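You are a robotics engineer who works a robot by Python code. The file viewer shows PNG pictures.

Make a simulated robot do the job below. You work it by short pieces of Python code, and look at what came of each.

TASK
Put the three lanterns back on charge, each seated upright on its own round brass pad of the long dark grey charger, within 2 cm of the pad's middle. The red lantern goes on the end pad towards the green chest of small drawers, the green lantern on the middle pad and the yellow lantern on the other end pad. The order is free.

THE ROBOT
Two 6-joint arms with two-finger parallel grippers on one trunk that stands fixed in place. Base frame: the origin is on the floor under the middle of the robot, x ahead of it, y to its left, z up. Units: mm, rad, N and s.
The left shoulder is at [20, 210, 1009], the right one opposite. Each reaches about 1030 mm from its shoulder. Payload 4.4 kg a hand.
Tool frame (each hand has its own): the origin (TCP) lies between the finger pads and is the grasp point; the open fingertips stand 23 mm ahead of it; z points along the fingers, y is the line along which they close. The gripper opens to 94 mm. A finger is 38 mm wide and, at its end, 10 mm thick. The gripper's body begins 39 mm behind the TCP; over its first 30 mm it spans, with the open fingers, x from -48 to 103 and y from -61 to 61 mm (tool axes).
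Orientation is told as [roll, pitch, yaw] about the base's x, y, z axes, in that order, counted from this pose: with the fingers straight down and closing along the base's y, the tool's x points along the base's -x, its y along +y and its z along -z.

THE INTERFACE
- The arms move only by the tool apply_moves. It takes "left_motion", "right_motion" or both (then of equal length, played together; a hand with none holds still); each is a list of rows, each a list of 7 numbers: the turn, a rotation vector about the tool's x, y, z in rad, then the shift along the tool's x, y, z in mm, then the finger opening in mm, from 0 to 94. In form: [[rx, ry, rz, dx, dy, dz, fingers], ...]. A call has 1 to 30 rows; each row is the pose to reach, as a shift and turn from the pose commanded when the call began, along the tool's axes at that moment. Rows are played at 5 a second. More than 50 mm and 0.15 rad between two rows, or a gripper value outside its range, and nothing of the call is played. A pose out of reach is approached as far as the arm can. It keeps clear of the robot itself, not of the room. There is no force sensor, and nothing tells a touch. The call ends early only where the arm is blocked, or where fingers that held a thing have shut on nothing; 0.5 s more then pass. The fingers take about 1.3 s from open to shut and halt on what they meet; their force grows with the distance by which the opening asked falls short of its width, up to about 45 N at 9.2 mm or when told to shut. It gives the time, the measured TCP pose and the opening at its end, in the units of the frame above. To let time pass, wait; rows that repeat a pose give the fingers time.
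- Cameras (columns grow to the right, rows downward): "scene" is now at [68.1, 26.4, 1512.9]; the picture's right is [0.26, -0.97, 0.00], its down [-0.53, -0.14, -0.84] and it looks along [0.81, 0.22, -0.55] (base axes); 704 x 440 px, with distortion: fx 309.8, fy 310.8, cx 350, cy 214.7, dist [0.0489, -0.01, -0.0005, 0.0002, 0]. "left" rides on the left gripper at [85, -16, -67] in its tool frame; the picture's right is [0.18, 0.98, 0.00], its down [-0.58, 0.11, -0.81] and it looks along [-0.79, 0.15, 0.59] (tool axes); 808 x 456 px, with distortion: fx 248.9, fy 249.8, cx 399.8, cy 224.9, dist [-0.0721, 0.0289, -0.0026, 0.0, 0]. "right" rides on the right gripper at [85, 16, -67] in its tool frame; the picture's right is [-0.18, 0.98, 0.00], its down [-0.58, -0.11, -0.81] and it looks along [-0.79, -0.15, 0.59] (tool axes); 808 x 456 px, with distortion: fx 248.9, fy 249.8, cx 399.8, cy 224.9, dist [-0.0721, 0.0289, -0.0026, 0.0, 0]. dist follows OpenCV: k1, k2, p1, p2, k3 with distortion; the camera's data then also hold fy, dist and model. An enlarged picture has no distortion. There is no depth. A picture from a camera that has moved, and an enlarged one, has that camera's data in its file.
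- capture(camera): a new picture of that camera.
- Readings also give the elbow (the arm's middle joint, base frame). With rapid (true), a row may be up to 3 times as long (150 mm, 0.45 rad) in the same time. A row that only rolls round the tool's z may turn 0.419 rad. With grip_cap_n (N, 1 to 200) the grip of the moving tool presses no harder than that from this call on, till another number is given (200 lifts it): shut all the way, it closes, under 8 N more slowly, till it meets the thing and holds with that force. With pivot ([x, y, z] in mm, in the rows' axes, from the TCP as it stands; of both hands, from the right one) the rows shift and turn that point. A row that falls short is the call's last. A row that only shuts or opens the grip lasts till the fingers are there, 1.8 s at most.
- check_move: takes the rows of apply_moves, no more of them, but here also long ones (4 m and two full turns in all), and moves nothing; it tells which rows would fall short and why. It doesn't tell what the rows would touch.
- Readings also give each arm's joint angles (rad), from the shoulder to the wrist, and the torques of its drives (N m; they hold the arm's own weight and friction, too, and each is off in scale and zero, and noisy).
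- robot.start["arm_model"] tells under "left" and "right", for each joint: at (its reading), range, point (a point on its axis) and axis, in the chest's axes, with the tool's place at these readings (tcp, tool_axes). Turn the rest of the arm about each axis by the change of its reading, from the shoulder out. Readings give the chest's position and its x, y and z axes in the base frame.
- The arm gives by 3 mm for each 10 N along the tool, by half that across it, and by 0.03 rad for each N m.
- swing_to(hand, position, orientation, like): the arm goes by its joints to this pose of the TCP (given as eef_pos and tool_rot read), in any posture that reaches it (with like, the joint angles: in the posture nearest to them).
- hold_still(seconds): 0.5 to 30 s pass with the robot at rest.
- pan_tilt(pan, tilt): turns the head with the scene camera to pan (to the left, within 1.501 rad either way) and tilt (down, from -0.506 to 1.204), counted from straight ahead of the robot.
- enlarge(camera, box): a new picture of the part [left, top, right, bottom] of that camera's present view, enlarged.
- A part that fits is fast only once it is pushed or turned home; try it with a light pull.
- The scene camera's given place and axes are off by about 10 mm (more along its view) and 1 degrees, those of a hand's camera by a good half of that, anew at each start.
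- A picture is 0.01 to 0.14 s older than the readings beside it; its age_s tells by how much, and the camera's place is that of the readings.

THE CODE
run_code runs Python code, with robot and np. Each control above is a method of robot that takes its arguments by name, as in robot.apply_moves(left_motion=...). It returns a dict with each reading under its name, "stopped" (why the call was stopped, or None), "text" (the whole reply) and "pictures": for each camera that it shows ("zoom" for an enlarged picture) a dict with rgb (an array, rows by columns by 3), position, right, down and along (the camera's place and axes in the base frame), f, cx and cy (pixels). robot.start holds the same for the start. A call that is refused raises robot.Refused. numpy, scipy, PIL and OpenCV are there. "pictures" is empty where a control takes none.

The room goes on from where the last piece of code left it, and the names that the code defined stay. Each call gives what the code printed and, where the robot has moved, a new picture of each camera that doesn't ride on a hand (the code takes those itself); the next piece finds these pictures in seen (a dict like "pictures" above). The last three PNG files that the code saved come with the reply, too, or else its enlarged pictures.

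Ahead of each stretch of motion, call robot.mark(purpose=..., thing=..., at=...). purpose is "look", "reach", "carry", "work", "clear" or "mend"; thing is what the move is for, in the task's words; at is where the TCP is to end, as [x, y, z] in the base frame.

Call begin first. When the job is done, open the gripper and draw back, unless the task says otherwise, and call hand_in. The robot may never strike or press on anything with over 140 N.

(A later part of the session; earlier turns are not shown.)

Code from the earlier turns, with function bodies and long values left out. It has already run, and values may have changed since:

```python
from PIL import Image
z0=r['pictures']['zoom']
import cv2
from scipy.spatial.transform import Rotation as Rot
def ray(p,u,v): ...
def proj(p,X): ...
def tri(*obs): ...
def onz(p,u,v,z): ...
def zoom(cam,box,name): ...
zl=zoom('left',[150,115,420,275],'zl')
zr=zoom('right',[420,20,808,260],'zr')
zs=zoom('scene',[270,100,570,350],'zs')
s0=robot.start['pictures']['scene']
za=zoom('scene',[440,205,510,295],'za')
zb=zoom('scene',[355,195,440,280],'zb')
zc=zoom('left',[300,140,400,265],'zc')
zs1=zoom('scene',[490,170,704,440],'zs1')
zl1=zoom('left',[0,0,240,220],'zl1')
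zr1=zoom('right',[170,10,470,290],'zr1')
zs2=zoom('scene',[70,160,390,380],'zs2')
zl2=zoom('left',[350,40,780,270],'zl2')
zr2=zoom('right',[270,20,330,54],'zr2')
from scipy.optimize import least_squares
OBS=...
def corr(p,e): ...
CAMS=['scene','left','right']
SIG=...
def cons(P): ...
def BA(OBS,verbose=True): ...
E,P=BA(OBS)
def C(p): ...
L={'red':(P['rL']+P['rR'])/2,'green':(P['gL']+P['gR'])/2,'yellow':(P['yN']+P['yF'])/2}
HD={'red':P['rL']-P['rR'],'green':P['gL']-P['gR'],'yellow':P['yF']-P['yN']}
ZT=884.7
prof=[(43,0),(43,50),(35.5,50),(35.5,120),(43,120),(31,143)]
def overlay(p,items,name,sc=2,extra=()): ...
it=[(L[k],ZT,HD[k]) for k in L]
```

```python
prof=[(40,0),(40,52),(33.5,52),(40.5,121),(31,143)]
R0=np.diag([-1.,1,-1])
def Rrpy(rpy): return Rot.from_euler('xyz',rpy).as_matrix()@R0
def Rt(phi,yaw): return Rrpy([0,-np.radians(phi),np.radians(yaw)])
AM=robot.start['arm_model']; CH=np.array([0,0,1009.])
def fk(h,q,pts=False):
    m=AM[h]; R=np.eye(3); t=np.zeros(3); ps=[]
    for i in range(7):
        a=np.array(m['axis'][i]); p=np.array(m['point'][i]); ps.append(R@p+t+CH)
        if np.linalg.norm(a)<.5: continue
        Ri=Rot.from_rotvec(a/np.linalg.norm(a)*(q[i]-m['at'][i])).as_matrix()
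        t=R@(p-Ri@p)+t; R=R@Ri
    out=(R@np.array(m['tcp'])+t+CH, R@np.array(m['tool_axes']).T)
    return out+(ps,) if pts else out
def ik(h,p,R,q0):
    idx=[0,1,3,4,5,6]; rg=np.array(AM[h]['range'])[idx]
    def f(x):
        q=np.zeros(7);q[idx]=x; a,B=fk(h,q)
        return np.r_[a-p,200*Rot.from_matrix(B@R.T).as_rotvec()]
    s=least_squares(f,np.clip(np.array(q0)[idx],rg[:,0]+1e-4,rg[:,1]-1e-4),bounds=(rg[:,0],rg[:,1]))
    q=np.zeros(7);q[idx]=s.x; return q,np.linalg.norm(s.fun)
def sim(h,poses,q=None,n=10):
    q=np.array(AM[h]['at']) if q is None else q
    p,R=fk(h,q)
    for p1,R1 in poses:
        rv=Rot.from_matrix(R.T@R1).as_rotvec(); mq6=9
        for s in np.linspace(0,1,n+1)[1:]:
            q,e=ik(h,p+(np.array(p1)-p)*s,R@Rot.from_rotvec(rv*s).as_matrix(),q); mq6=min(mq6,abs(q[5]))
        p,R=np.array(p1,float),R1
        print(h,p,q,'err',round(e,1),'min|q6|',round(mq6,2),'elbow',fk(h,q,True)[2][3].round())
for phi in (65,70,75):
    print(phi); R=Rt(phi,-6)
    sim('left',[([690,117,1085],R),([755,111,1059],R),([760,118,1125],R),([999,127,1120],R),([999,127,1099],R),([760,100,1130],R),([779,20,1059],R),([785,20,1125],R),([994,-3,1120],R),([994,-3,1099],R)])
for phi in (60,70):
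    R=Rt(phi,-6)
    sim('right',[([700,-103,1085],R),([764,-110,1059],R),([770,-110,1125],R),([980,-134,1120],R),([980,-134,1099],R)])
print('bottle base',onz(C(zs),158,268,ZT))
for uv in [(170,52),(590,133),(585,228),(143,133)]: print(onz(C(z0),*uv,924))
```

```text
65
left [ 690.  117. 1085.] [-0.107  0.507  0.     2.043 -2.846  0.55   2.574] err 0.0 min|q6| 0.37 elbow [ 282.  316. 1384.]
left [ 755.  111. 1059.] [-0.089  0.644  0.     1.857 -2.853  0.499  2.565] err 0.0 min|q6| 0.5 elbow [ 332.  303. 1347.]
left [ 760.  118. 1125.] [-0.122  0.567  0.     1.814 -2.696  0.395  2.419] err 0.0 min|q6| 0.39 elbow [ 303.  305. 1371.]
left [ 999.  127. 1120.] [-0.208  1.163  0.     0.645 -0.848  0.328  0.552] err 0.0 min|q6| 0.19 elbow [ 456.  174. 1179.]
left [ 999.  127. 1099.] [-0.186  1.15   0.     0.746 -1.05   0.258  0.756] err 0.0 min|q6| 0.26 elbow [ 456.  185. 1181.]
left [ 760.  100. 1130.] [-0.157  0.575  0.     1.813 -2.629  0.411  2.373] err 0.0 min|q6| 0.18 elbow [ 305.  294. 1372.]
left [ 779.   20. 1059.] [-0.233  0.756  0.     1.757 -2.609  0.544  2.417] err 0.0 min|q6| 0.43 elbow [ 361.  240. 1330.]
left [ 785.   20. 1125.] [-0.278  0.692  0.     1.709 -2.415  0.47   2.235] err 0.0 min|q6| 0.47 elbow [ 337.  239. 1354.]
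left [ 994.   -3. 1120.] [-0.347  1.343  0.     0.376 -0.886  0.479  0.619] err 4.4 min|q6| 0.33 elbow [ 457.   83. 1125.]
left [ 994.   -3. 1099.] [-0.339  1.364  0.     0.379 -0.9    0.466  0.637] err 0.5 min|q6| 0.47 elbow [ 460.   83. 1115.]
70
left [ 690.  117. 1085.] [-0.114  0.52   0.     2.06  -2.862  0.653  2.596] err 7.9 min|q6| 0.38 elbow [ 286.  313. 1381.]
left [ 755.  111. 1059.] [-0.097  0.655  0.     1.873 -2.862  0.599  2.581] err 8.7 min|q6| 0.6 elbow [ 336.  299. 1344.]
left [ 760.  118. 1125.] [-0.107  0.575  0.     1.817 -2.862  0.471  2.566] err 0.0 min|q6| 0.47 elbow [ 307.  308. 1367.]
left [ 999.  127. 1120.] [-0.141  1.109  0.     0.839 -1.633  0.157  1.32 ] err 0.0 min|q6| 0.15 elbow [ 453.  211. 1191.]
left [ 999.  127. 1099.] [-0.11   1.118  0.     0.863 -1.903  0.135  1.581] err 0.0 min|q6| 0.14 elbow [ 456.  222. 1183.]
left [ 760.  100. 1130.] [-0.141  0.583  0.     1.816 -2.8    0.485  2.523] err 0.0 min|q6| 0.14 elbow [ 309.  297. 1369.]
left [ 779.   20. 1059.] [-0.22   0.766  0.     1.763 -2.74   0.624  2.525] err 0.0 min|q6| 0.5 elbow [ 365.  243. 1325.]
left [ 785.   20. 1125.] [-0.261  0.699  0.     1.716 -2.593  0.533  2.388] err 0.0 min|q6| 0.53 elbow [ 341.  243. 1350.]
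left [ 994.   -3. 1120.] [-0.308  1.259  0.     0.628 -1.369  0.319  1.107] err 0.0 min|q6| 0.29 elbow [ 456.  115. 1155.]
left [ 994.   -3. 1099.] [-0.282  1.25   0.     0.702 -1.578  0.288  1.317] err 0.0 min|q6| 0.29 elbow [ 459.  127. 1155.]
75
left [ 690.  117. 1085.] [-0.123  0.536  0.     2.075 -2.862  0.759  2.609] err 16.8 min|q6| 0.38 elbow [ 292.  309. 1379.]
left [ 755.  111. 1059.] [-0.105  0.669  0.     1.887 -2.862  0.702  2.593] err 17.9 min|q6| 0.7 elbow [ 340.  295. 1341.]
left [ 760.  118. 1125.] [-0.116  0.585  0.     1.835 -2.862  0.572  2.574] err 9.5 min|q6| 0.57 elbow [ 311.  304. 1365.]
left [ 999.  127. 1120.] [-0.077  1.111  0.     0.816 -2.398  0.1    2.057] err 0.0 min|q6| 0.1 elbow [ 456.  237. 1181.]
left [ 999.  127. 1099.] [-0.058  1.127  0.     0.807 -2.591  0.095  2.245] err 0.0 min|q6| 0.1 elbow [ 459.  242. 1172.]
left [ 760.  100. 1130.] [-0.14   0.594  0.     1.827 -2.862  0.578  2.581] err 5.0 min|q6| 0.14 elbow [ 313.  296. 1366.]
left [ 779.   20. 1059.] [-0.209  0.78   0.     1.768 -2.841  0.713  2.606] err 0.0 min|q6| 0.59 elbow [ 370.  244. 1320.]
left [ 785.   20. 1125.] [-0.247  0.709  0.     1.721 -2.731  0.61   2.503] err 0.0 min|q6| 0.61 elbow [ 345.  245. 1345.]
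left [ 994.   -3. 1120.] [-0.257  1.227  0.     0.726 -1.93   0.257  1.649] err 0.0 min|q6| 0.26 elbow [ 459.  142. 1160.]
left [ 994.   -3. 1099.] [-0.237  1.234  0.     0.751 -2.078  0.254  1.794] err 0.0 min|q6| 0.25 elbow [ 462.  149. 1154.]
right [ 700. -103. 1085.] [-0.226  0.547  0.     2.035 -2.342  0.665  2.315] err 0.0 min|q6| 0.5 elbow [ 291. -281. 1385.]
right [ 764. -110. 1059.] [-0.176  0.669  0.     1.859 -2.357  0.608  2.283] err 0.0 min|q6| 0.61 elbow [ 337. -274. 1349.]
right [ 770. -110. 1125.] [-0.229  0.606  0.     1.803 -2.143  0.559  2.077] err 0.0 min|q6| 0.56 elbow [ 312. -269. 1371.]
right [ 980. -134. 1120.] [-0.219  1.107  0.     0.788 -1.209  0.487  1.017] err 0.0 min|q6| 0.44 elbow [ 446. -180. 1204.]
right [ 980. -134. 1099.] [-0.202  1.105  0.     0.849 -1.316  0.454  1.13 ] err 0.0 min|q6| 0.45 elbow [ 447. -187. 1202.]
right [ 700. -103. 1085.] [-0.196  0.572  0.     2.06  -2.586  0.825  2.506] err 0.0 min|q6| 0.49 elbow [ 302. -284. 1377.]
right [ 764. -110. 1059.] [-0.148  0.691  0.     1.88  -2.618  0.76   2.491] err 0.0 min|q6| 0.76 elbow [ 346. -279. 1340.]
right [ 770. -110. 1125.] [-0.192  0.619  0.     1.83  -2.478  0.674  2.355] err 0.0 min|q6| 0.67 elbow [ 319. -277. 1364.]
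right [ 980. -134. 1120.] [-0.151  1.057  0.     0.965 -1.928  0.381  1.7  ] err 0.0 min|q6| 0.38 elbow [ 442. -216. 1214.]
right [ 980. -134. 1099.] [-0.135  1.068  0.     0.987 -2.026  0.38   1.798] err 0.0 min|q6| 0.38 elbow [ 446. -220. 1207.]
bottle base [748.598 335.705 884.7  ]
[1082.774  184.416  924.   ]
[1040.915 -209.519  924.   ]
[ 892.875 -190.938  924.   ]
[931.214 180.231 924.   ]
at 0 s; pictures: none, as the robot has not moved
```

```python
for phi,y2 in ((70,0),(70,6),(74,0),(74,-6)):
    R=Rt(phi,-6);R2=Rt(phi,y2);print(phi,y2)
    sim('right',[([710,27,1080],R),([779,20,1055],R),([785,20,1120],R),([994,-3,1115],R2),([994,-3,1095],R2)])
for phi,y2 in ((63,-6),(63,0),(64,3)):
    R=Rt(phi,-5);R2=Rt(phi,y2);print(phi,y2)
    sim('left',[([690,117,1092],R),([755,111,1060],R),([760,118,1120],R),([999,127,1118],R2),([999,127,1100],R2)])
from scipy.interpolate import PchipInterpolator
ST=dict(robot.start)
def pose(h): return np.array(ST[h+'_eef_pos'],float),Rrpy(ST[h+'_tool_rot'])
def path(h,wps,g0,step=35,rstep=.10,minrows=3,ease=True):
    "wps: list of (pos,R,gap); smooth curve through them"
    p0,Ra=pose(h)
    Y=[np.r_[0,0,0,p0,g0]]+[np.r_[Rot.from_matrix(Ra.T@R).as_rotvec(),p,g] for p,R,g in wps]; Y=np.array(Y)
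    d=np.maximum(np.linalg.norm(np.diff(Y[:,3:6],axis=0),axis=1)/step,np.linalg.norm(np.diff(Y[:,:3],axis=0),axis=1)/rstep)+1e-6
    t=np.r_[0,np.cumsum(d)]; f=PchipInterpolator(t,Y)
    n=max(minrows,int(np.ceil(t[-1]*1.3)))
    u=np.linspace(0,1,n+1)[1:]; s=(0.35*u+0.65*(3*u**2-2*u**3)) if ease else u
    Z=f(s*t[-1])
    rows=[[*map(float,z[:3]),*map(float,Ra.T@(z[3:6]-p0)),float(np.clip(z[6],0,94))] for z in Z]
    return rows,Z[:,3:6]
def play(h,rows,**kw):
    global ST
    r=robot.apply_moves(**{h+'_motion':rows},**kw); ST=r
    print('t',r['t'],'stopped',r['stopped'],r[h+'_eef_pos'],np.degrees(r[h+'_tool_rot']),'gap',r[h+'_finger_gap'],'q',r[h+'_joint angles'],'tq',r[h+'_joint torques'])
    return r
RY=Rt(63,-5)
gY=np.array([755,110.7,1060.])
preY=gY-RY[:,2]*75
rows,W=path('left',[(preY,RY,60)],94)
print(preY,len(rows)); print(robot.check_move(left_motion=rows)['text'])
p0_,Ra=pose('left')
def longrows(h,wps):
    p0,Ra=pose(h); return [[*map(float,Rot.from_matrix(Ra.T@R).as_rotvec()),*map(float,Ra.T@(np.array(p)-p0)),60.] for p,R in wps]
print(robot.check_move(left_motion=longrows('left',[(preY,RY),(gY,RY),([760,118,1120],RY),([1002,127,1118],Rt(63,-3)),([1002,127,1100],Rt(63,-3))]))['text'])
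```

```text
70 0
right [ 710.   27. 1080.] [-0.413  0.727  0.     1.933 -2.341  0.911  2.423] err 0.0 min|q6| 0.56 elbow [ 333. -191. 1359.]
right [ 779.   20. 1055.] [-0.347  0.842  0.     1.739 -2.371  0.832  2.38 ] err 0.0 min|q6| 0.83 elbow [ 374. -186. 1317.]
right [ 785.   20. 1120.] [-0.386  0.778  0.     1.685 -2.24   0.77   2.238] err 0.0 min|q6| 0.77 elbow [ 351. -188. 1341.]
right [ 994.   -3. 1115.] [-0.308  1.273  0.     0.621 -1.492  0.409  1.262] err 0.0 min|q6| 0.41 elbow [ 458. -112. 1149.]
right [ 994.   -3. 1095.] [-0.288  1.266  0.     0.685 -1.634  0.39   1.409] err 0.0 min|q6| 0.39 elbow [ 459. -122. 1149.]
70 6
right [ 710.   27. 1080.] [-0.413  0.727  0.     1.933 -2.341  0.911  2.423] err 0.0 min|q6| 0.56 elbow [ 333. -191. 1359.]
right [ 779.   20. 1055.] [-0.347  0.842  0.     1.739 -2.371  0.832  2.38 ] err 0.0 min|q6| 0.83 elbow [ 374. -186. 1317.]
right [ 785.   20. 1120.] [-0.386  0.778  0.     1.685 -2.24   0.77   2.238] err 0.0 min|q6| 0.77 elbow [ 351. -188. 1341.]
right [ 994.   -3. 1115.] [-0.292  1.241  0.     0.676 -1.459  0.299  1.197] err 0.0 min|q6| 0.3 elbow [ 456. -125. 1160.]
right [ 994.   -3. 1095.] [-0.269  1.238  0.     0.731 -1.644  0.276  1.381] err 0.0 min|q6| 0.28 elbow [ 459. -135. 1157.]
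74 0
right [ 710.   27. 1080.] [-0.404  0.739  0.     1.941 -2.417  0.977  2.476] err 0.0 min|q6| 0.56 elbow [ 338. -191. 1354.]
right [ 779.   20. 1055.] [-0.338  0.853  0.     1.745 -2.454  0.894  2.44 ] err 0.0 min|q6| 0.89 elbow [ 378. -187. 1312.]
right [ 785.   20. 1120.] [-0.375  0.786  0.     1.695 -2.341  0.822  2.315] err 0.0 min|q6| 0.82 elbow [ 355. -189. 1337.]
right [ 994.   -3. 1115.] [-0.277  1.245  0.     0.706 -1.828  0.374  1.585] err 0.0 min|q6| 0.37 elbow [ 459. -130. 1156.]
right [ 994.   -3. 1095.] [-0.26   1.25   0.     0.739 -1.94   0.372  1.698] err 0.0 min|q6| 0.37 elbow [ 461. -137. 1151.]
74 -6
right [ 710.   27. 1080.] [-0.404  0.739  0.     1.941 -2.417  0.977  2.476] err 0.0 min|q6| 0.56 elbow [ 338. -191. 1354.]
right [ 779.   20. 1055.] [-0.338  0.853  0.     1.745 -2.454  0.894  2.44 ] err 0.0 min|q6| 0.89 elbow [ 378. -187. 1312.]
right [ 785.   20. 1120.] [-0.375  0.786  0.     1.695 -2.341  0.822  2.315] err 0.0 min|q6| 0.82 elbow [ 355. -189. 1337.]
right [ 994.   -3. 1115.] [-0.303  1.291  0.     0.625 -1.737  0.492  1.523] err 0.0 min|q6| 0.49 elbow [ 460. -111. 1140.]
right [ 994.   -3. 1095.] [-0.287  1.289  0.     0.675 -1.837  0.487  1.629] err 0.0 min|q6| 0.49 elbow [ 462. -118. 1139.]
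63 -6
left [ 690.  117. 1092.] [-0.125  0.495  0.     2.042 -2.744  0.52   2.498] err 0.0 min|q6| 0.39 elbow [ 276.  314. 1388.]
left [ 755.  111. 1060.] [-0.101  0.64   0.     1.861 -2.761  0.481  2.496] err 0.0 min|q6| 0.48 elbow [ 330.  300. 1349.]
left [ 760.  118. 1120.] [-0.133  0.57   0.     1.822 -2.596  0.394  2.34 ] err 0.0 min|q6| 0.39 elbow [ 305.  301. 1371.]
left [ 999.  127. 1118.] [-0.219  1.199  0.     0.539 -0.694  0.416  0.396] err 0.0 min|q6| 0.21 elbow [ 460.  163. 1166.]
left [ 999.  127. 1100.] [-0.204  1.179  0.     0.643 -0.816  0.345  0.523] err 0.0 min|q6| 0.35 elbow [ 459.  173. 1172.]
63 0
left [ 690.  117. 1092.] [-0.125  0.495  0.     2.042 -2.744  0.52   2.498] err 0.0 min|q6| 0.39 elbow [ 276.  314. 1388.]
left [ 755.  111. 1060.] [-0.101  0.64   0.     1.861 -2.761  0.481  2.496] err 0.0 min|q6| 0.48 elbow [ 330.  300. 1349.]
left [ 760.  118. 1120.] [-0.133  0.57   0.     1.822 -2.596  0.394  2.34 ] err 0.0 min|q6| 0.39 elbow [ 305.  301. 1371.]
left [ 999.  127. 1118.] [-0.218  1.189  0.     0.612 -0.993  0.424  0.735] err 0.0 min|q6| 0.29 elbow [ 459.  165. 1170.]
left [ 999.  127. 1100.] [-0.201  1.174  0.     0.699 -1.129  0.374  0.878] err 0.0 min|q6| 0.37 elbow [ 458.  175. 1174.]
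64 3
left [ 690.  117. 1092.] [-0.122  0.497  0.     2.043 -2.772  0.537  2.522] err 0.0 min|q6| 0.39 elbow [ 277.  314. 1388.]
left [ 755.  111. 1060.] [-0.098  0.641  0.     1.862 -2.79   0.498  2.521] err 0.0 min|q6| 0.5 elbow [ 331.  301. 1348.]
left [ 760.  118. 1120.] [-0.129  0.572  0.     1.823 -2.637  0.406  2.377] err 0.0 min|q6| 0.41 elbow [ 305.  302. 1370.]
left [ 999.  127. 1118.] [-0.213  1.179  0.     0.662 -1.177  0.424  0.938] err 0.0 min|q6| 0.33 elbow [ 458.  169. 1174.]
left [ 999.  127. 1100.] [-0.195  1.17   0.     0.733 -1.305  0.388  1.072] err 0.0 min|q6| 0.39 elbow [ 458.  178. 1175.]
[ 688.429  116.524 1094.049] 15
every row is in reach
every row is in reach
at 0 s; pictures: scene
```

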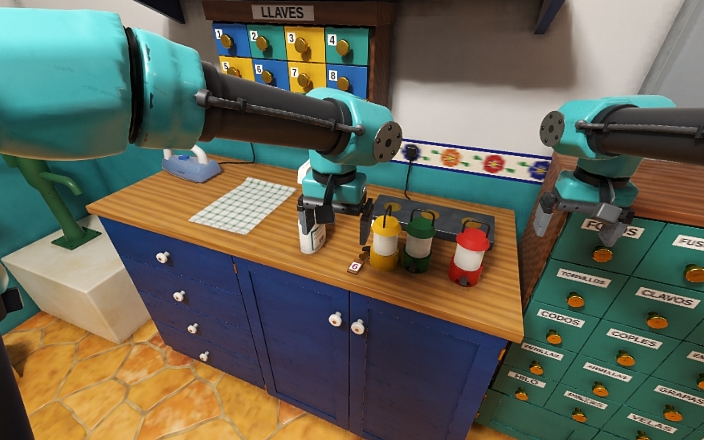

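```python
RY=Rt(64,-5)
preY=gY-RY[:,2]*75
rows,W=path('left',[(preY,RY,50)],94,rstep=.09)
robot.mark(purpose='reach',thing='yellow lantern',at=gY.tolist())
r=play('left',rows)
def cap(cam,name):
    p=robot.capture(camera=cam)['pictures'][cam]; p['cam']=cam; Image.fromarray(p['rgb']).save(name+'.png'); return p
def zoom(cam,box,name):
    p=robot.enlarge(camera=cam,box=box)['pictures']['zoom']; p['cam']=cam
    Image.fromarray(p['rgb']).save(name+'.png'); return p
l1=cap('left','l1'); overlay(l1,it,'o1')
s1=zoom('scene',[300,170,520,310],'s1')
```

```text
t 3.8 stopped None [687.5, 117.3, 1092.6] [  0.516 -63.827  -5.386] gap 51.1 q [-0.126, 0.49, 0.0, 2.053, -2.759, 0.539, 2.512] tq [-8.36, -23.45, -0.11, -7.66, 0.02, 0.64, 0.1]
at 4 s; pictures: scene, l1.png, o1.png, s1.png
```

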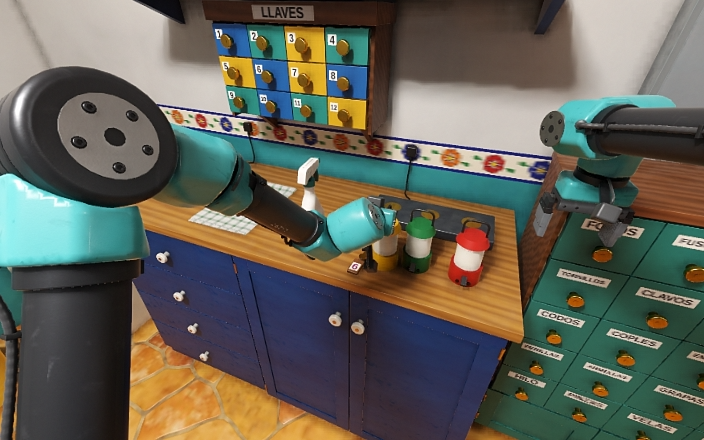

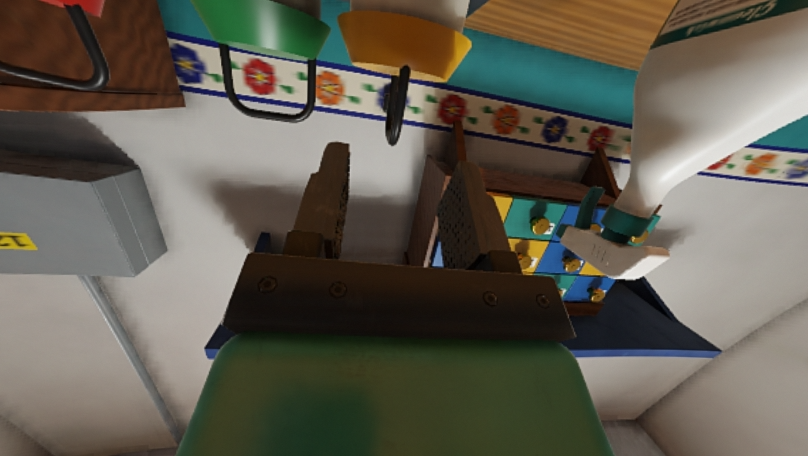

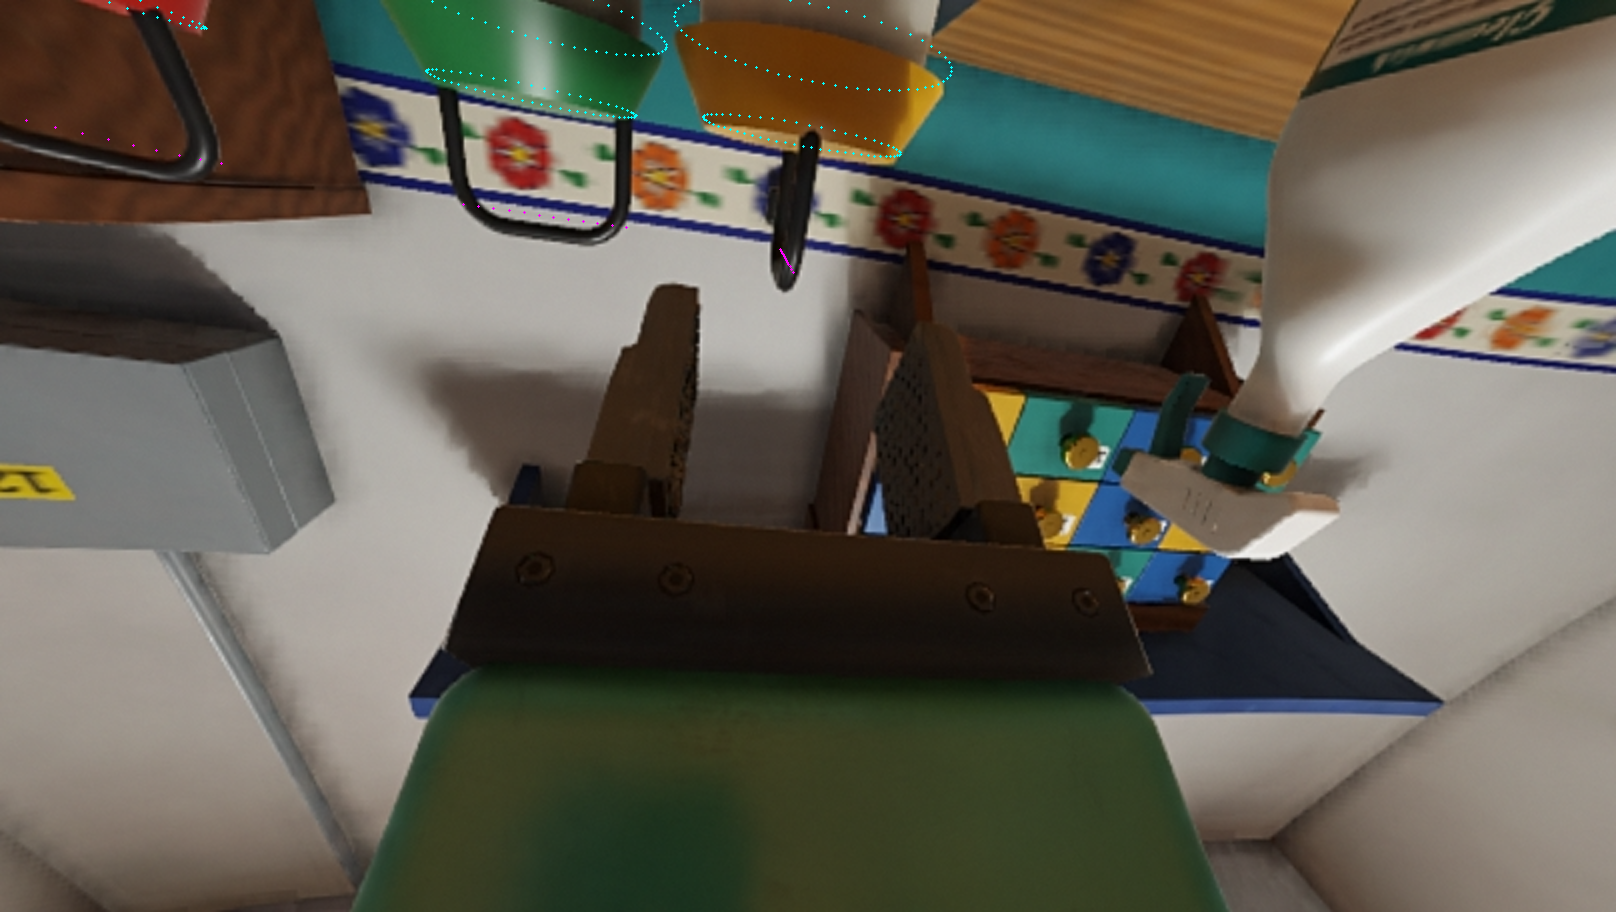

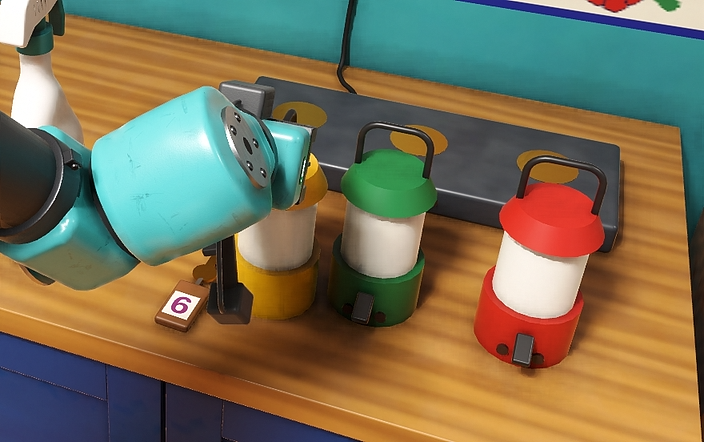

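```python
l1z=zoom('left',[160,0,520,200],'l1z')
s1w=zoom('scene',[290,90,560,200],'s1w')
l1y=zoom('left',[430,80,690,320],'l1y')
```

```text
at 4 s; pictures: l1z.png, s1w.png, l1y.png
```

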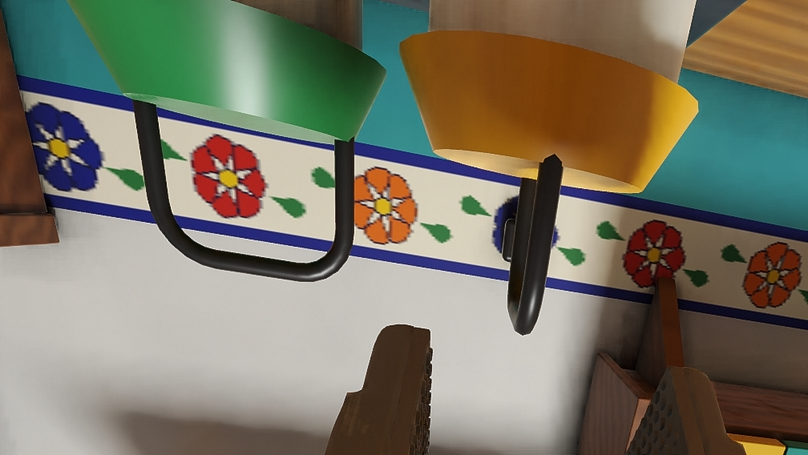

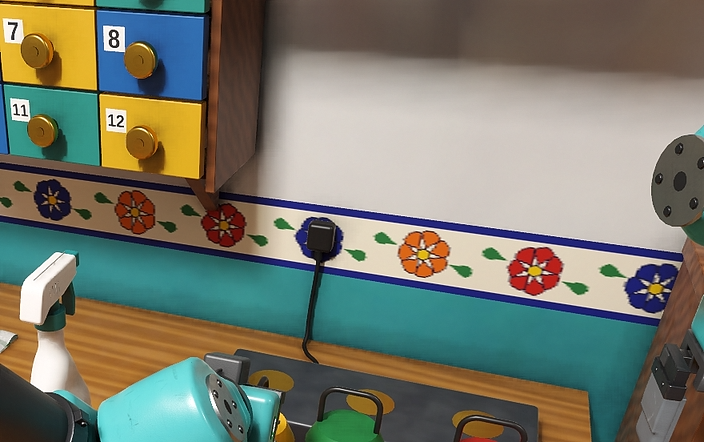

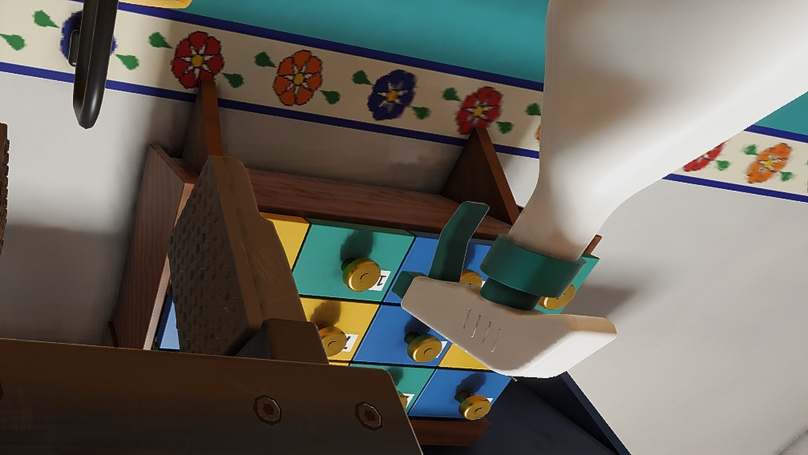

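```python
OBS['yN'].append((l1z,552,161)); OBS['yF'].append((l1z,530,179)); OBS['gL'].append((l1z,344,139)); OBS['gR'].append((l1z,144,101))
OBS['rL'].append((l1,72.5,6))
OBS.update({'f0':[(s1w,655,289),(l1z,58,148)],'f1':[(s1w,535,271),(l1z,228,179)],'f2':[(s1w,424,254),(l1z,383,207)],
 'f4':[(s1w,224,225),(l1z,654,256)],'f5':[(s1w,135,212),(l1z,773,276)],'f6':[(s1w,52,200),(l1y,393,95)],'k11':[(s1w,39,132),(l1y,365,277)]})
OBS['padG']=[(zb,522,101)]+[(zc,226,383)]
_cons=cons
def cons(P):
    r=_cons(P)
    fs=['f0','f1','f2','f4','f5','f6']; k=np.array([0,1,2,4,5,6.]); X=np.array([P[f] for f in fs])
    r.extend((X[:,2]-X[:,2].mean())/.5)
    for ax in (0,1): r.extend((X[:,ax]-np.polyval(np.polyfit(k,X[:,ax],1),k))/1)
    return r
E,P=BA(OBS)
L={'red':(P['rL']+P['rR'])/2,'green':(P['gL']+P['gR'])/2,'yellow':(P['yN']+P['yF'])/2}
HD={'red':P['rL']-P['rR'],'green':P['gL']-P['gR'],'yellow':P['yF']-P['yN']}
for k in L: print(k,L[k],np.degrees(np.arctan2(HD[k][1],HD[k][0])),np.linalg.norm(HD[k]))
ZT=L['red'][2]-143; print(ZT)
it=[(L[k],ZT,HD[k]) for k in L]
overlay(l1z,it,'o1');overlay(z0,it,'o2')
```

```text
focos [ 799.9 -404.5  998. ] [[-0.5, 0.8], [-0.2, 0.7]]
fus [ 781.9 -573.3  998.8] [[-0.4, 1.9], [-0.1, 0.6]]
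torn [ 799.7 -404.4  837. ] [[-0.0, 0.9], [-0.3, 1.1], [0.2, -0.2]]
clav [ 781.6 -573.3  837.7] [[0.0, 1.6], [0.1, 0.0], [-0.0, 0.7]]
codos [ 800.2 -404.5  677.5] [[1.0, 0.1], [0.9, -0.4]]
coples [ 781.5 -573.2  677.4] [[0.1, 0.7], [0.0, 1.1], [-0.3, -0.6]]
grapas [ 762.5 -741.4  516.4] [[-0.4, -0.1], [-0.4, 0.2], [0.2, -0.2]]
arm [ 781.7 -573.4  516.7] [[0.2, 0.7], [0.5, 0.2]]
pinzas [ 781.3 -573.6  355. ] [[0.1, -0.2], [0.6, 0.1], [-0.3, -0.1]]
hilo [ 799.7 -404.6  354.7] [[0.1, -0.7], [0.1, -0.1]]
per [ 800.3 -404.3  516.7] [[0.6, 0.4], [0.4, -0.2]]
emp [ 763.2 -742.5  677.4] [[-0.4, 0.2], [-0.4, 0.3]]
dR [626.4 153.7 732.1] [[0.5, 0.1], [0.4, 0.0]]
dL [634.2 223.8 732. ] [[1.1, -0.4], [0.7, -0.3]]
k1 [711.9 897.  749.2] [[-0.2, 0.1], [0.2, -0.2]]
k2 [711.3 897.3 550.2] [[0.3, 0.5], [0.0, 0.6]]
k3 [711.2 897.3 348.5] [[-0.2, -0.1], [-0.5, 0.3]]
k4 [711.7 897.1 148.2] [[0.1, -0.3], [0.2, -0.5]]
tFL [ 765.1 1202.8  884.8] [[-0.0, 0.8], [0.0, 0.7]]
tFR [ 608.5 -235.1  884.6] [[0.2, -1.3], [0.1, -0.4]]
tBR [1163.5 -295.6  884.8] [[0.1, -0.1], [0.1, -0.1]]
c1 [785.4 796.6 885.1] [[-0.3, 0.9], [-0.2, 0.6]]
c2 [767.1 566.7 885.1] [[-0.4, 0.2], [-0.3, 0.1]]
padY [1005.2  127.5  924.3] [[-2.7, 0.0], [0.9, -0.9], [-0.9, 1.5]]
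padG [992.1  -2.5 924.3] [[-1.9, -1.2], [-4.2, -1.1]]
padR [ 978.6 -133.5  924.2] [[0.1, -1.1], [1.2, 0.4]]
tag [711.6 183.2 891.7] [[1.4, 0.4], [0.4, 0.0]]
rL [ 764.8  -81.2 1027.7] [[0.1, 0.6], [-0.3, -0.4], [0.3, 0.2]]
rR [ 759.7 -138.3 1027.9] [[0.7, -1.6], [0.2, -0.7]]
gL [ 779.9   48.8 1027.5] [[-0.3, 0.3], [-0.3, -0.4], [0.1, 0.4]]
gR [ 774.    -7.4 1027.7] [[0.2, -1.2], [0.0, -0.2], [-0.0, -0.0]]
yN [ 730.6  113.6 1027.7] [[-0.2, 1.4], [-0.2, 0.3], [0.1, 0.0]]
yF [ 789.4  107.4 1028. ] [[0.6, -0.5], [0.3, 0.3], [0.0, -0.5]]
rsw [ 697.5 -102.5  913.5] [[-0.6, -0.5], [-0.2, 0.1], [-0.2, -0.2]]
gsw [711.1  27.5 913.9] [[-0.7, -1.5], [-0.4, -0.5]]
f0 [1160.1 -330.6 1047.4] [[0.3, -0.2], [0.0, 0.4]]
f1 [1175.9 -188.2 1047.7] [[-0.4, -0.2], [-0.2, -0.0]]
f2 [1191.7  -45.7 1047.8] [[-0.9, 0.2], [-0.5, -0.3]]
f4 [1222.7  239.7 1047.9] [[0.1, -0.1], [-0.0, -0.9]]
f5 [1238.5  382.  1047.6] [[0.2, -0.1], [0.3, 0.1]]
f6 [1254.   524.7 1047.6] [[0.1, -0.2], [-0.1, 0.3]]
k11 [1015.5  433.  1223.7] [[1.0, -0.4], [0.8, 0.0]]
35.48087780888457 {'scene': array([ 2.977,  5.367, 15.39 , -0.004, -0.004, -0.006]), 'left': array([ 3.479,  0.374, -8.557, -0.002,  0.001,  0.005]), 'right': array([-1.687, -1.452,  1.049, -0.007, -0.001, -0.002])}
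{'tFR': [1.5, 3.5, 3.6], 'padY': [3.6, 3.3, 3.1], 'padG': [3.5, 2.9, 3.1], 'padR': [3.7, 2.9, 3.1], 'rL': [1.4, 2.7, 2.0], 'gL': [1.6, 2.8, 2.0], 'yN': [1.3, 3.0, 2.0]}
red [ 762.278 -109.725 1027.784] 84.89841876624988 57.28966572044947
green [ 776.95    20.704 1027.6  ] 83.95624857164402 56.57585987631957
yellow [ 759.964  110.514 1027.857] -6.074284307629572 59.13800785177154
884.7843348203551
at 4 s; pictures: o1.png, o2.png
```

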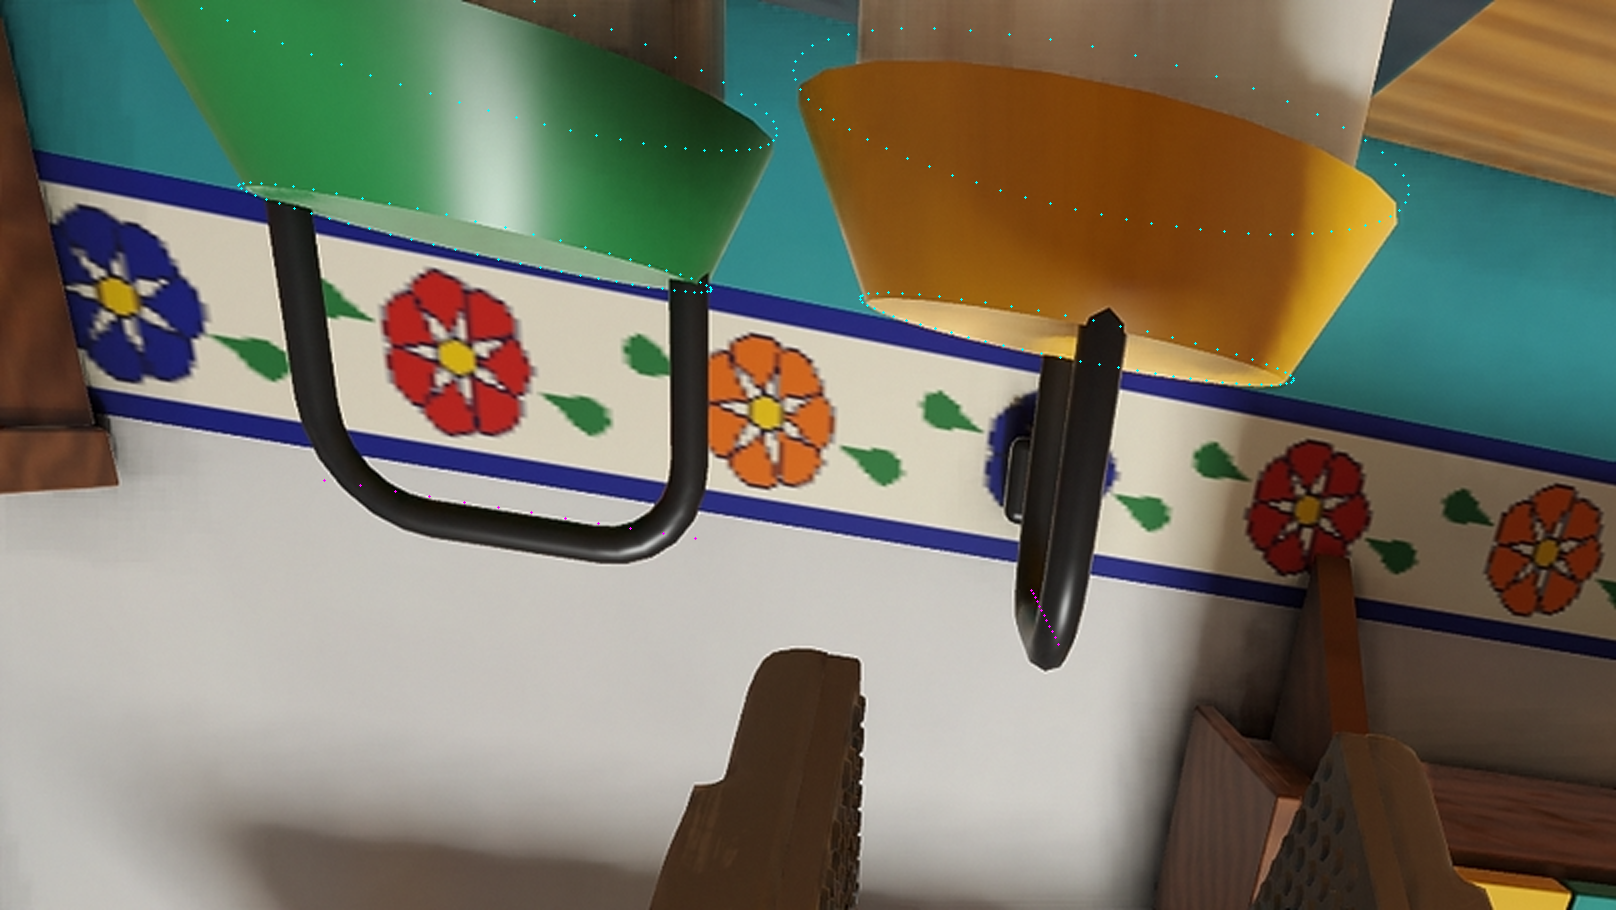

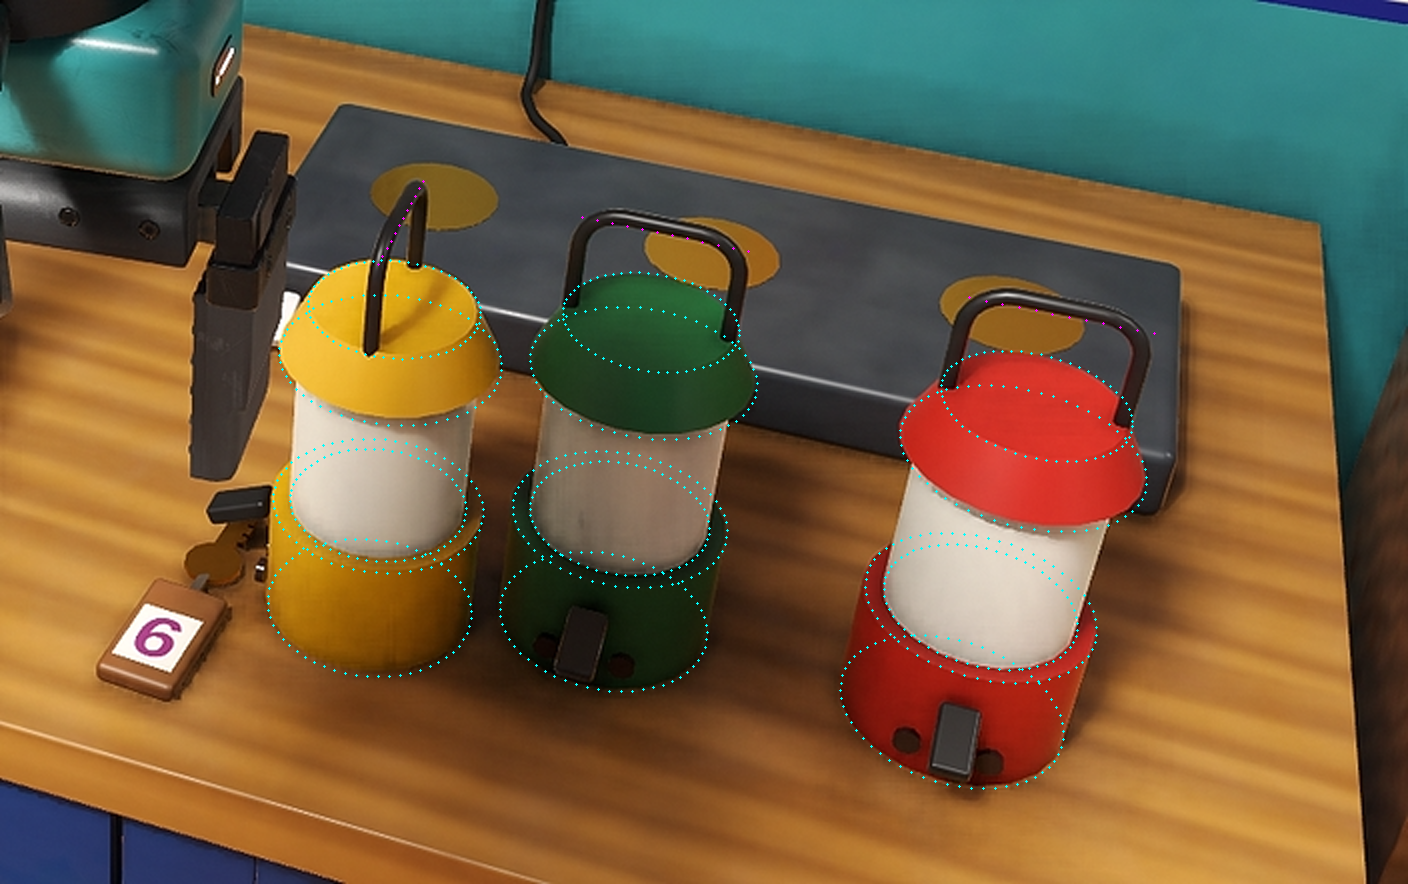

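```python
prof=[(39.5,0),(39.5,53),(33,53),(39.5,123),(30.5,143)]
pp,RR=pose('left'); g=ST['left_finger_gap']
ex=[np.array([pp+RR@[x,s*g/2,23] for x in np.linspace(-19,19,20)]+[pp+RR@[x,s*g/2,z] for x in(-19,19) for z in np.linspace(-39,23,30)]) for s in(-1,1)]
l1f=zoom('left',[250,110,560,290],'l1f')
overlay(l1f,[],'o1',extra=ex)
```

```text
at 4 s; pictures: l1f.png, o1.png
```

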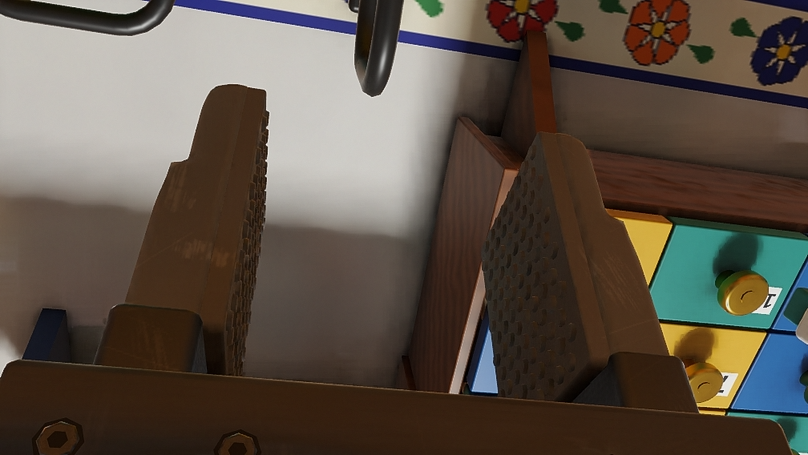

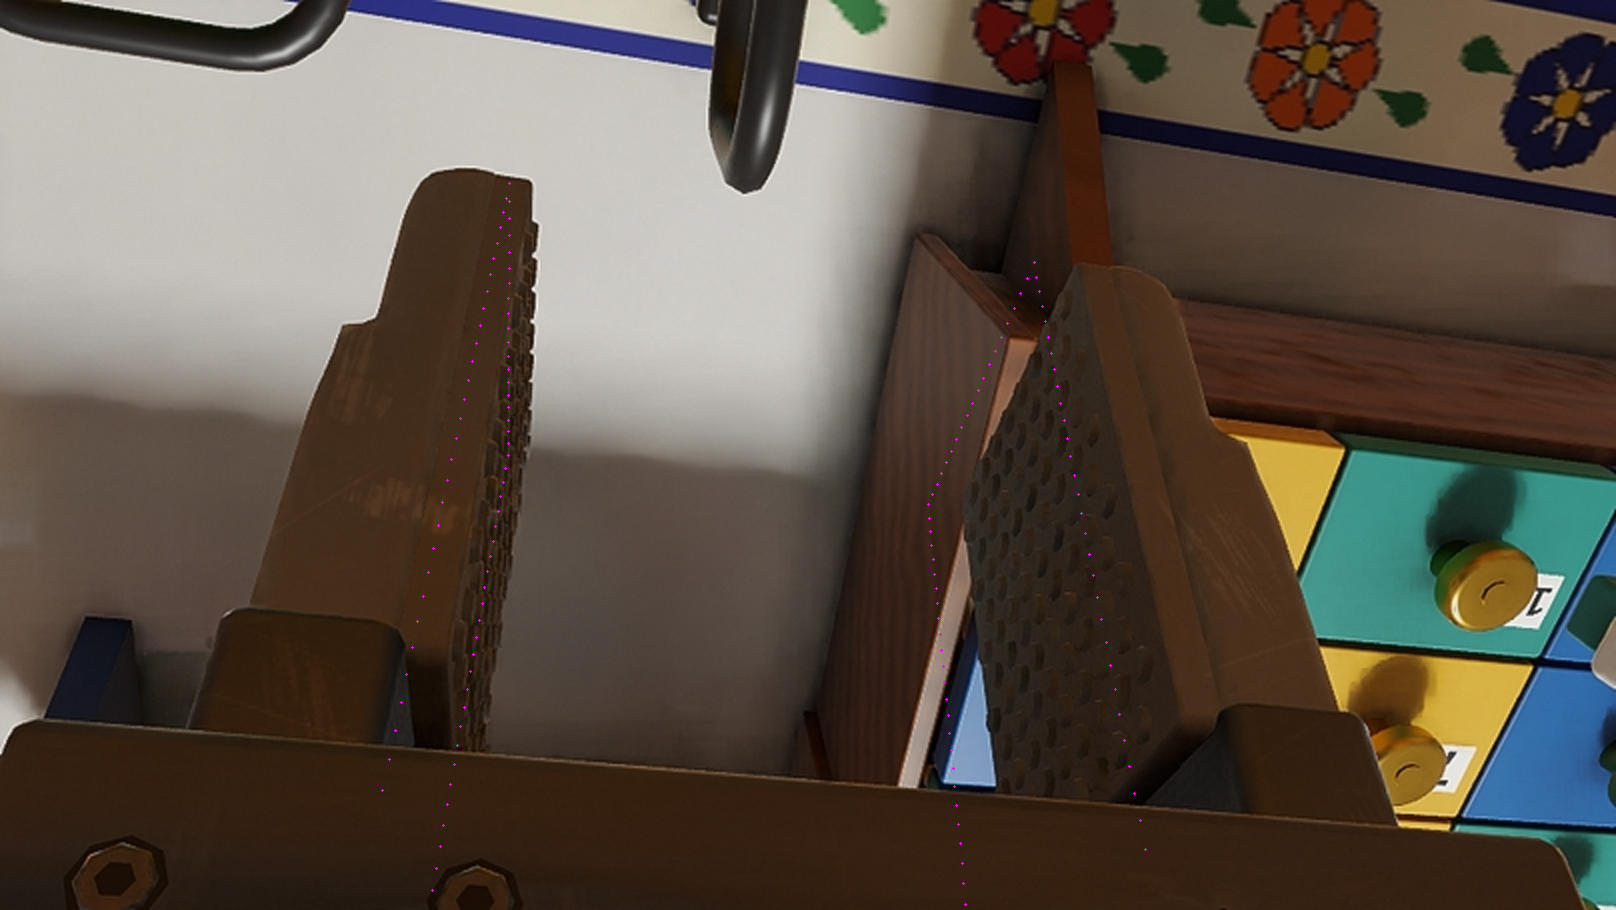

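```python
r0f=zoom('right',[220,100,620,300],'r0f')
pr,RRr=pose('right'); gr=ST['right_finger_gap']
ex=[np.array([pr+RRr@[x,s*gr/2,23] for x in np.linspace(-19,19,20)]+[pr+RRr@[x,s*gr/2,z] for x in(-19,19) for z in np.linspace(-39,23,30)]) for s in(-1,1)]
overlay(r0f,[],'o1',extra=ex)
```

```text
at 4 s; pictures: r0f.png, o1.png
```

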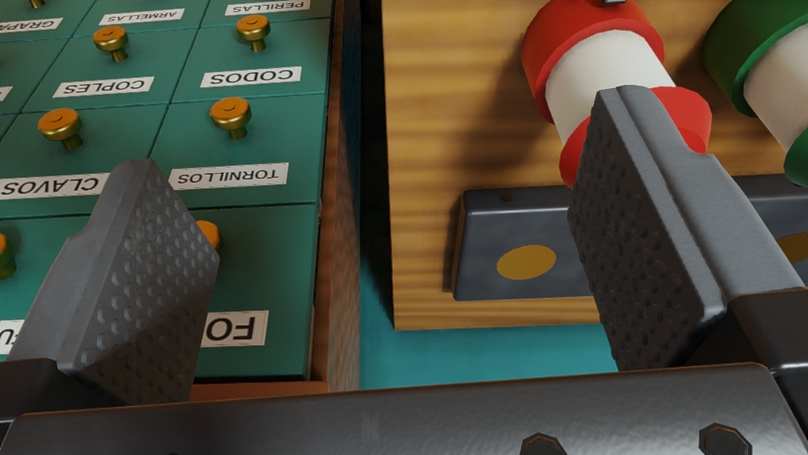

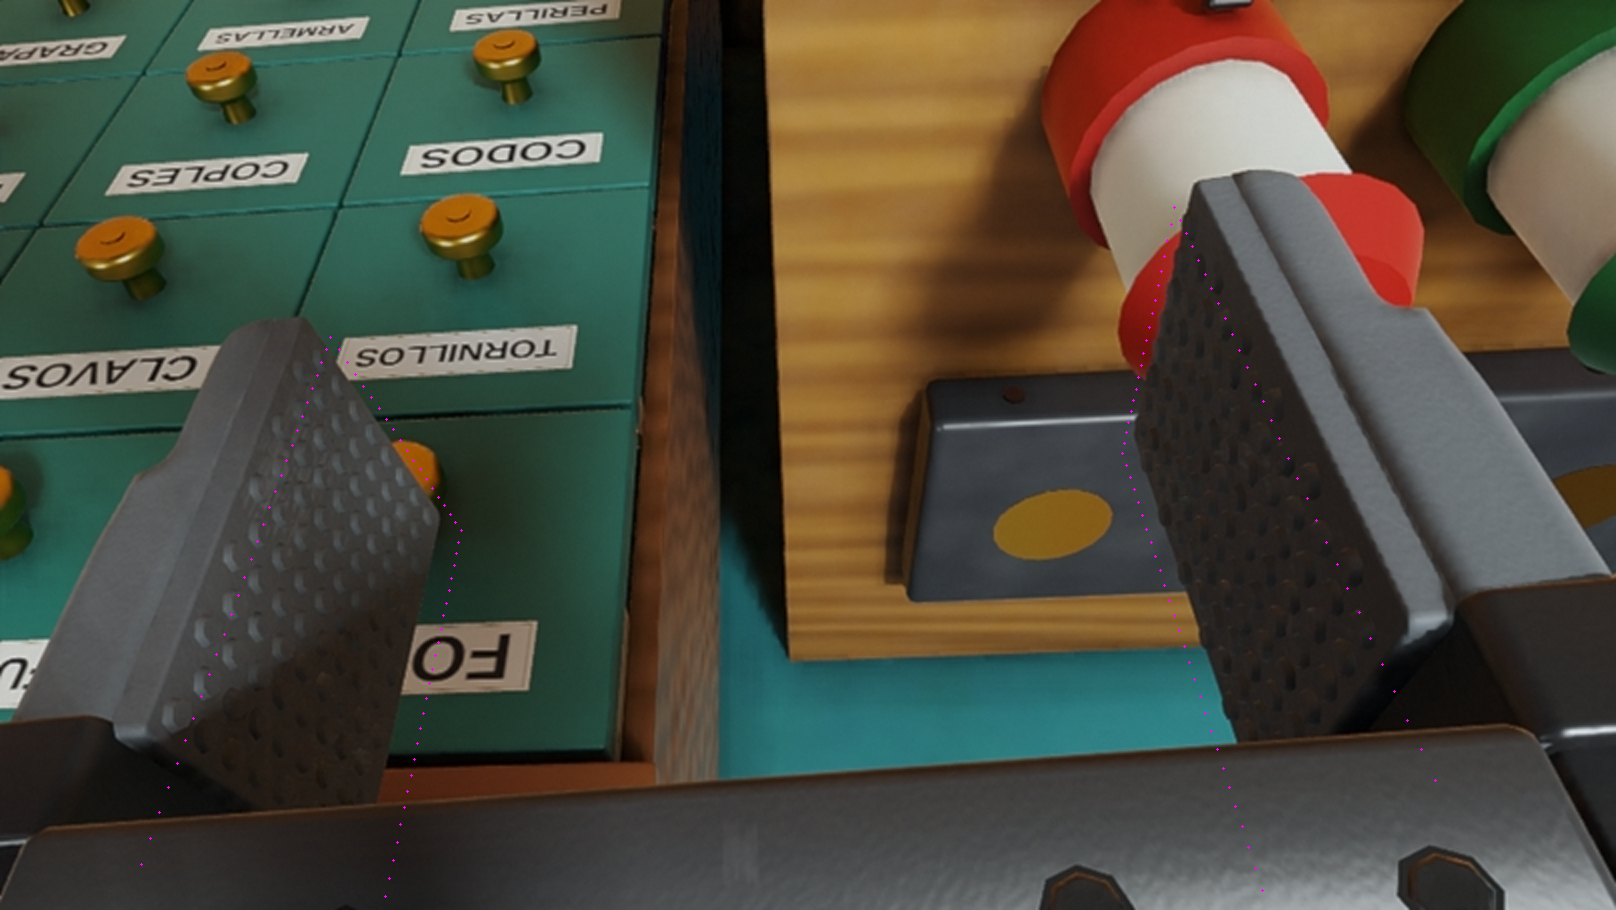

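```python
KN={}
for n,(x,s,u,v) in {'lA':(19,-1,266,90),'lB':(19,1,537,132),'lC':(-19,1,482,252)}.items():
    KN[n]=(l1f,u,v,pp+RR@[x,s*(g/2+.5),23])
for n,(x,s,u,v) in {'rA':(19,-1,152,159),'rB':(19,1,598,91),'rC':(-19,1,568,215),'rD':(-19,-1,220,257)}.items():
    KN[n]=(r0f,u,v,pr+RRr@[x,s*(gr/2+.5),23])
def BA(OBS,verbose=True):
    names=list(OBS)
    x0=np.concatenate([np.zeros(18)]+[P[n] if n in P else tri(*OBS[n])[0] for n in names])
    def res(x,show=False):
        E={c:x[6*i:6*i+6]*SIG[c] for i,c in enumerate(CAMS)}
        Q={n:x[18+3*i:21+3*i] for i,n in enumerate(names)}
        r=list(x[:18]); cache={}
        def cc(p):
            if id(p) not in cache: cache[id(p)]=corr(p,E[p['cam']])
            return cache[id(p)]
        for n in names:
            ds=[]
            for p,u,v in OBS[n]:
                d=proj(cc(p),Q[n])[0]-[u,v]; ds.append(d.round(1).tolist())
                r.extend(d/max(1.0,p['f']/900))
            if show and (n[:3]=='pad' or n[0] in 'rgyt'): print(n,Q[n].round(1),ds)
        for n,(p,u,v,X) in KN.items():
            d=proj(cc(p),X)[0]-[u,v]; r.extend(d/4)
            if show: print(n,d)
        r.extend(cons(Q))
        return (E,Q) if show is None or show else np.array(r)
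    s=least_squares(res,x0,loss='soft_l1',f_scale=2)
    E,Q=res(s.x,True if verbose else None)
    print(s.cost,E); return E,Q
E,P=BA(OBS)
def upd():
    global L,HD,ZT,it
    L={'red':(P['rL']+P['rR'])/2,'green':(P['gL']+P['gR'])/2,'yellow':(P['yN']+P['yF'])/2}
    HD={'red':P['rL']-P['rR'],'green':P['gL']-P['gR'],'yellow':P['yF']-P['yN']}
    for k in L: print(k,L[k],np.degrees(np.arctan2(HD[k][1],HD[k][0])),np.linalg.norm(HD[k]))
    ZT=L['red'][2]-143; print(ZT); it=[(L[k],ZT,HD[k]) for k in L]
upd()
```

```text
torn [ 799.4 -403.   840.7] [[-0.0, 0.8], [-0.3, 1.3], [0.1, -0.4]]
grapas [ 763.  -737.1  522.8] [[-0.4, -0.2], [-0.4, 0.1], [0.3, -0.1]]
tFL [ 764.3 1190.2  887.6] [[0.0, 1.0], [0.1, 0.8]]
tFR [ 609.5 -235.   887.3] [[0.0, -1.1], [-0.0, -0.3]]
tBR [1160.3 -295.2  887.7] [[-0.0, 0.3], [0.0, 0.2]]
padY [1004.1  124.5  926.5] [[-2.8, -0.2], [0.8, -1.0], [-0.8, 2.1]]
padG [991.   -4.5 926.5] [[-1.9, -1.3], [-4.1, -1.3]]
padR [ 977.4 -134.6  926.4] [[0.1, -0.9], [1.2, 0.5]]
tag [711.7 179.8 894.3] [[0.7, 0.7], [0.2, 0.1]]
rL [ 764.7  -82.7 1029.1] [[-0.0, 0.8], [-0.3, -0.2], [0.3, 0.1]]
rR [ 759.6 -139.3 1029.4] [[0.7, -1.3], [0.2, -0.6]]
gL [ 780.3   46.1 1028.9] [[0.2, -0.0], [-0.3, -0.5], [0.1, 0.4]]
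gR [ 774.3   -9.8 1029.1] [[0.8, -1.5], [0.0, -0.5], [0.1, -0.1]]
yN [ 730.6  110.6 1029. ] [[-0.5, 1.8], [-0.9, 0.5], [0.4, 0.1]]
yF [ 789.8  104.3 1029.4] [[0.9, -1.0], [0.4, 0.4], [-0.0, -0.6]]
rsw [ 698.5 -104.   915.5] [[-0.5, -0.3], [-0.1, 0.7], [-0.4, -0.8]]
gsw [712.1  25.2 915.9] [[-0.9, -1.8], [-0.5, -0.6]]
lA [ 0.976 -1.51 ]
lB [-0.26  -2.399]
lC [-2.977 -0.379]
rA [ 6.104 -0.133]
rB [-3.709 -0.061]
rC [-2.34   3.912]
rD [5.647 2.283]
42.779192173314335 {'scene': array([ 6.813,  5.612, 20.584, -0.003, -0.004, -0.007]), 'left': array([ 0.37 , -0.026, -7.121, -0.004,  0.001,  0.004]), 'right': array([-1.604,  0.282,  3.417, -0.005, -0.001, -0.003])}
red [ 762.131 -110.99  1029.246] 84.88879100588844 56.90099593837645
green [ 777.286   18.123 1029.041] 83.84666039245414 56.21952755212742
yellow [ 760.159  107.443 1029.217] -6.118031221065605 59.53847253929773
886.2456629991229
at 4 s; pictures: none, as the robot has not moved
```

```python
RY=Rt(64,-5.6)
gY=np.array([754.3,108.0,1062.5])
rows,W=path('left',[(gY,RY,44)],50,step=20)
rows.append(rows[-1][:6]+[0.])
robot.mark(purpose='reach',thing='yellow lantern',at=gY.tolist())
r=play('left',rows)
pY,RpY=pose('left')
l2=cap('left','l2'); s2=zoom('scene',[330,180,520,300],'s2')
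```

```text
t 6.1 stopped None [754.3, 107.4, 1061.9] [ -0.229 -64.171  -5.157] gap 5.8 q [-0.103, 0.641, 0.0, 1.861, -2.798, 0.494, 2.527] tq [-10.35, -27.73, 0.07, -8.01, 0.25, 0.82, 0.07]
at 6 s; pictures: scene, l2.png, s2.png
```

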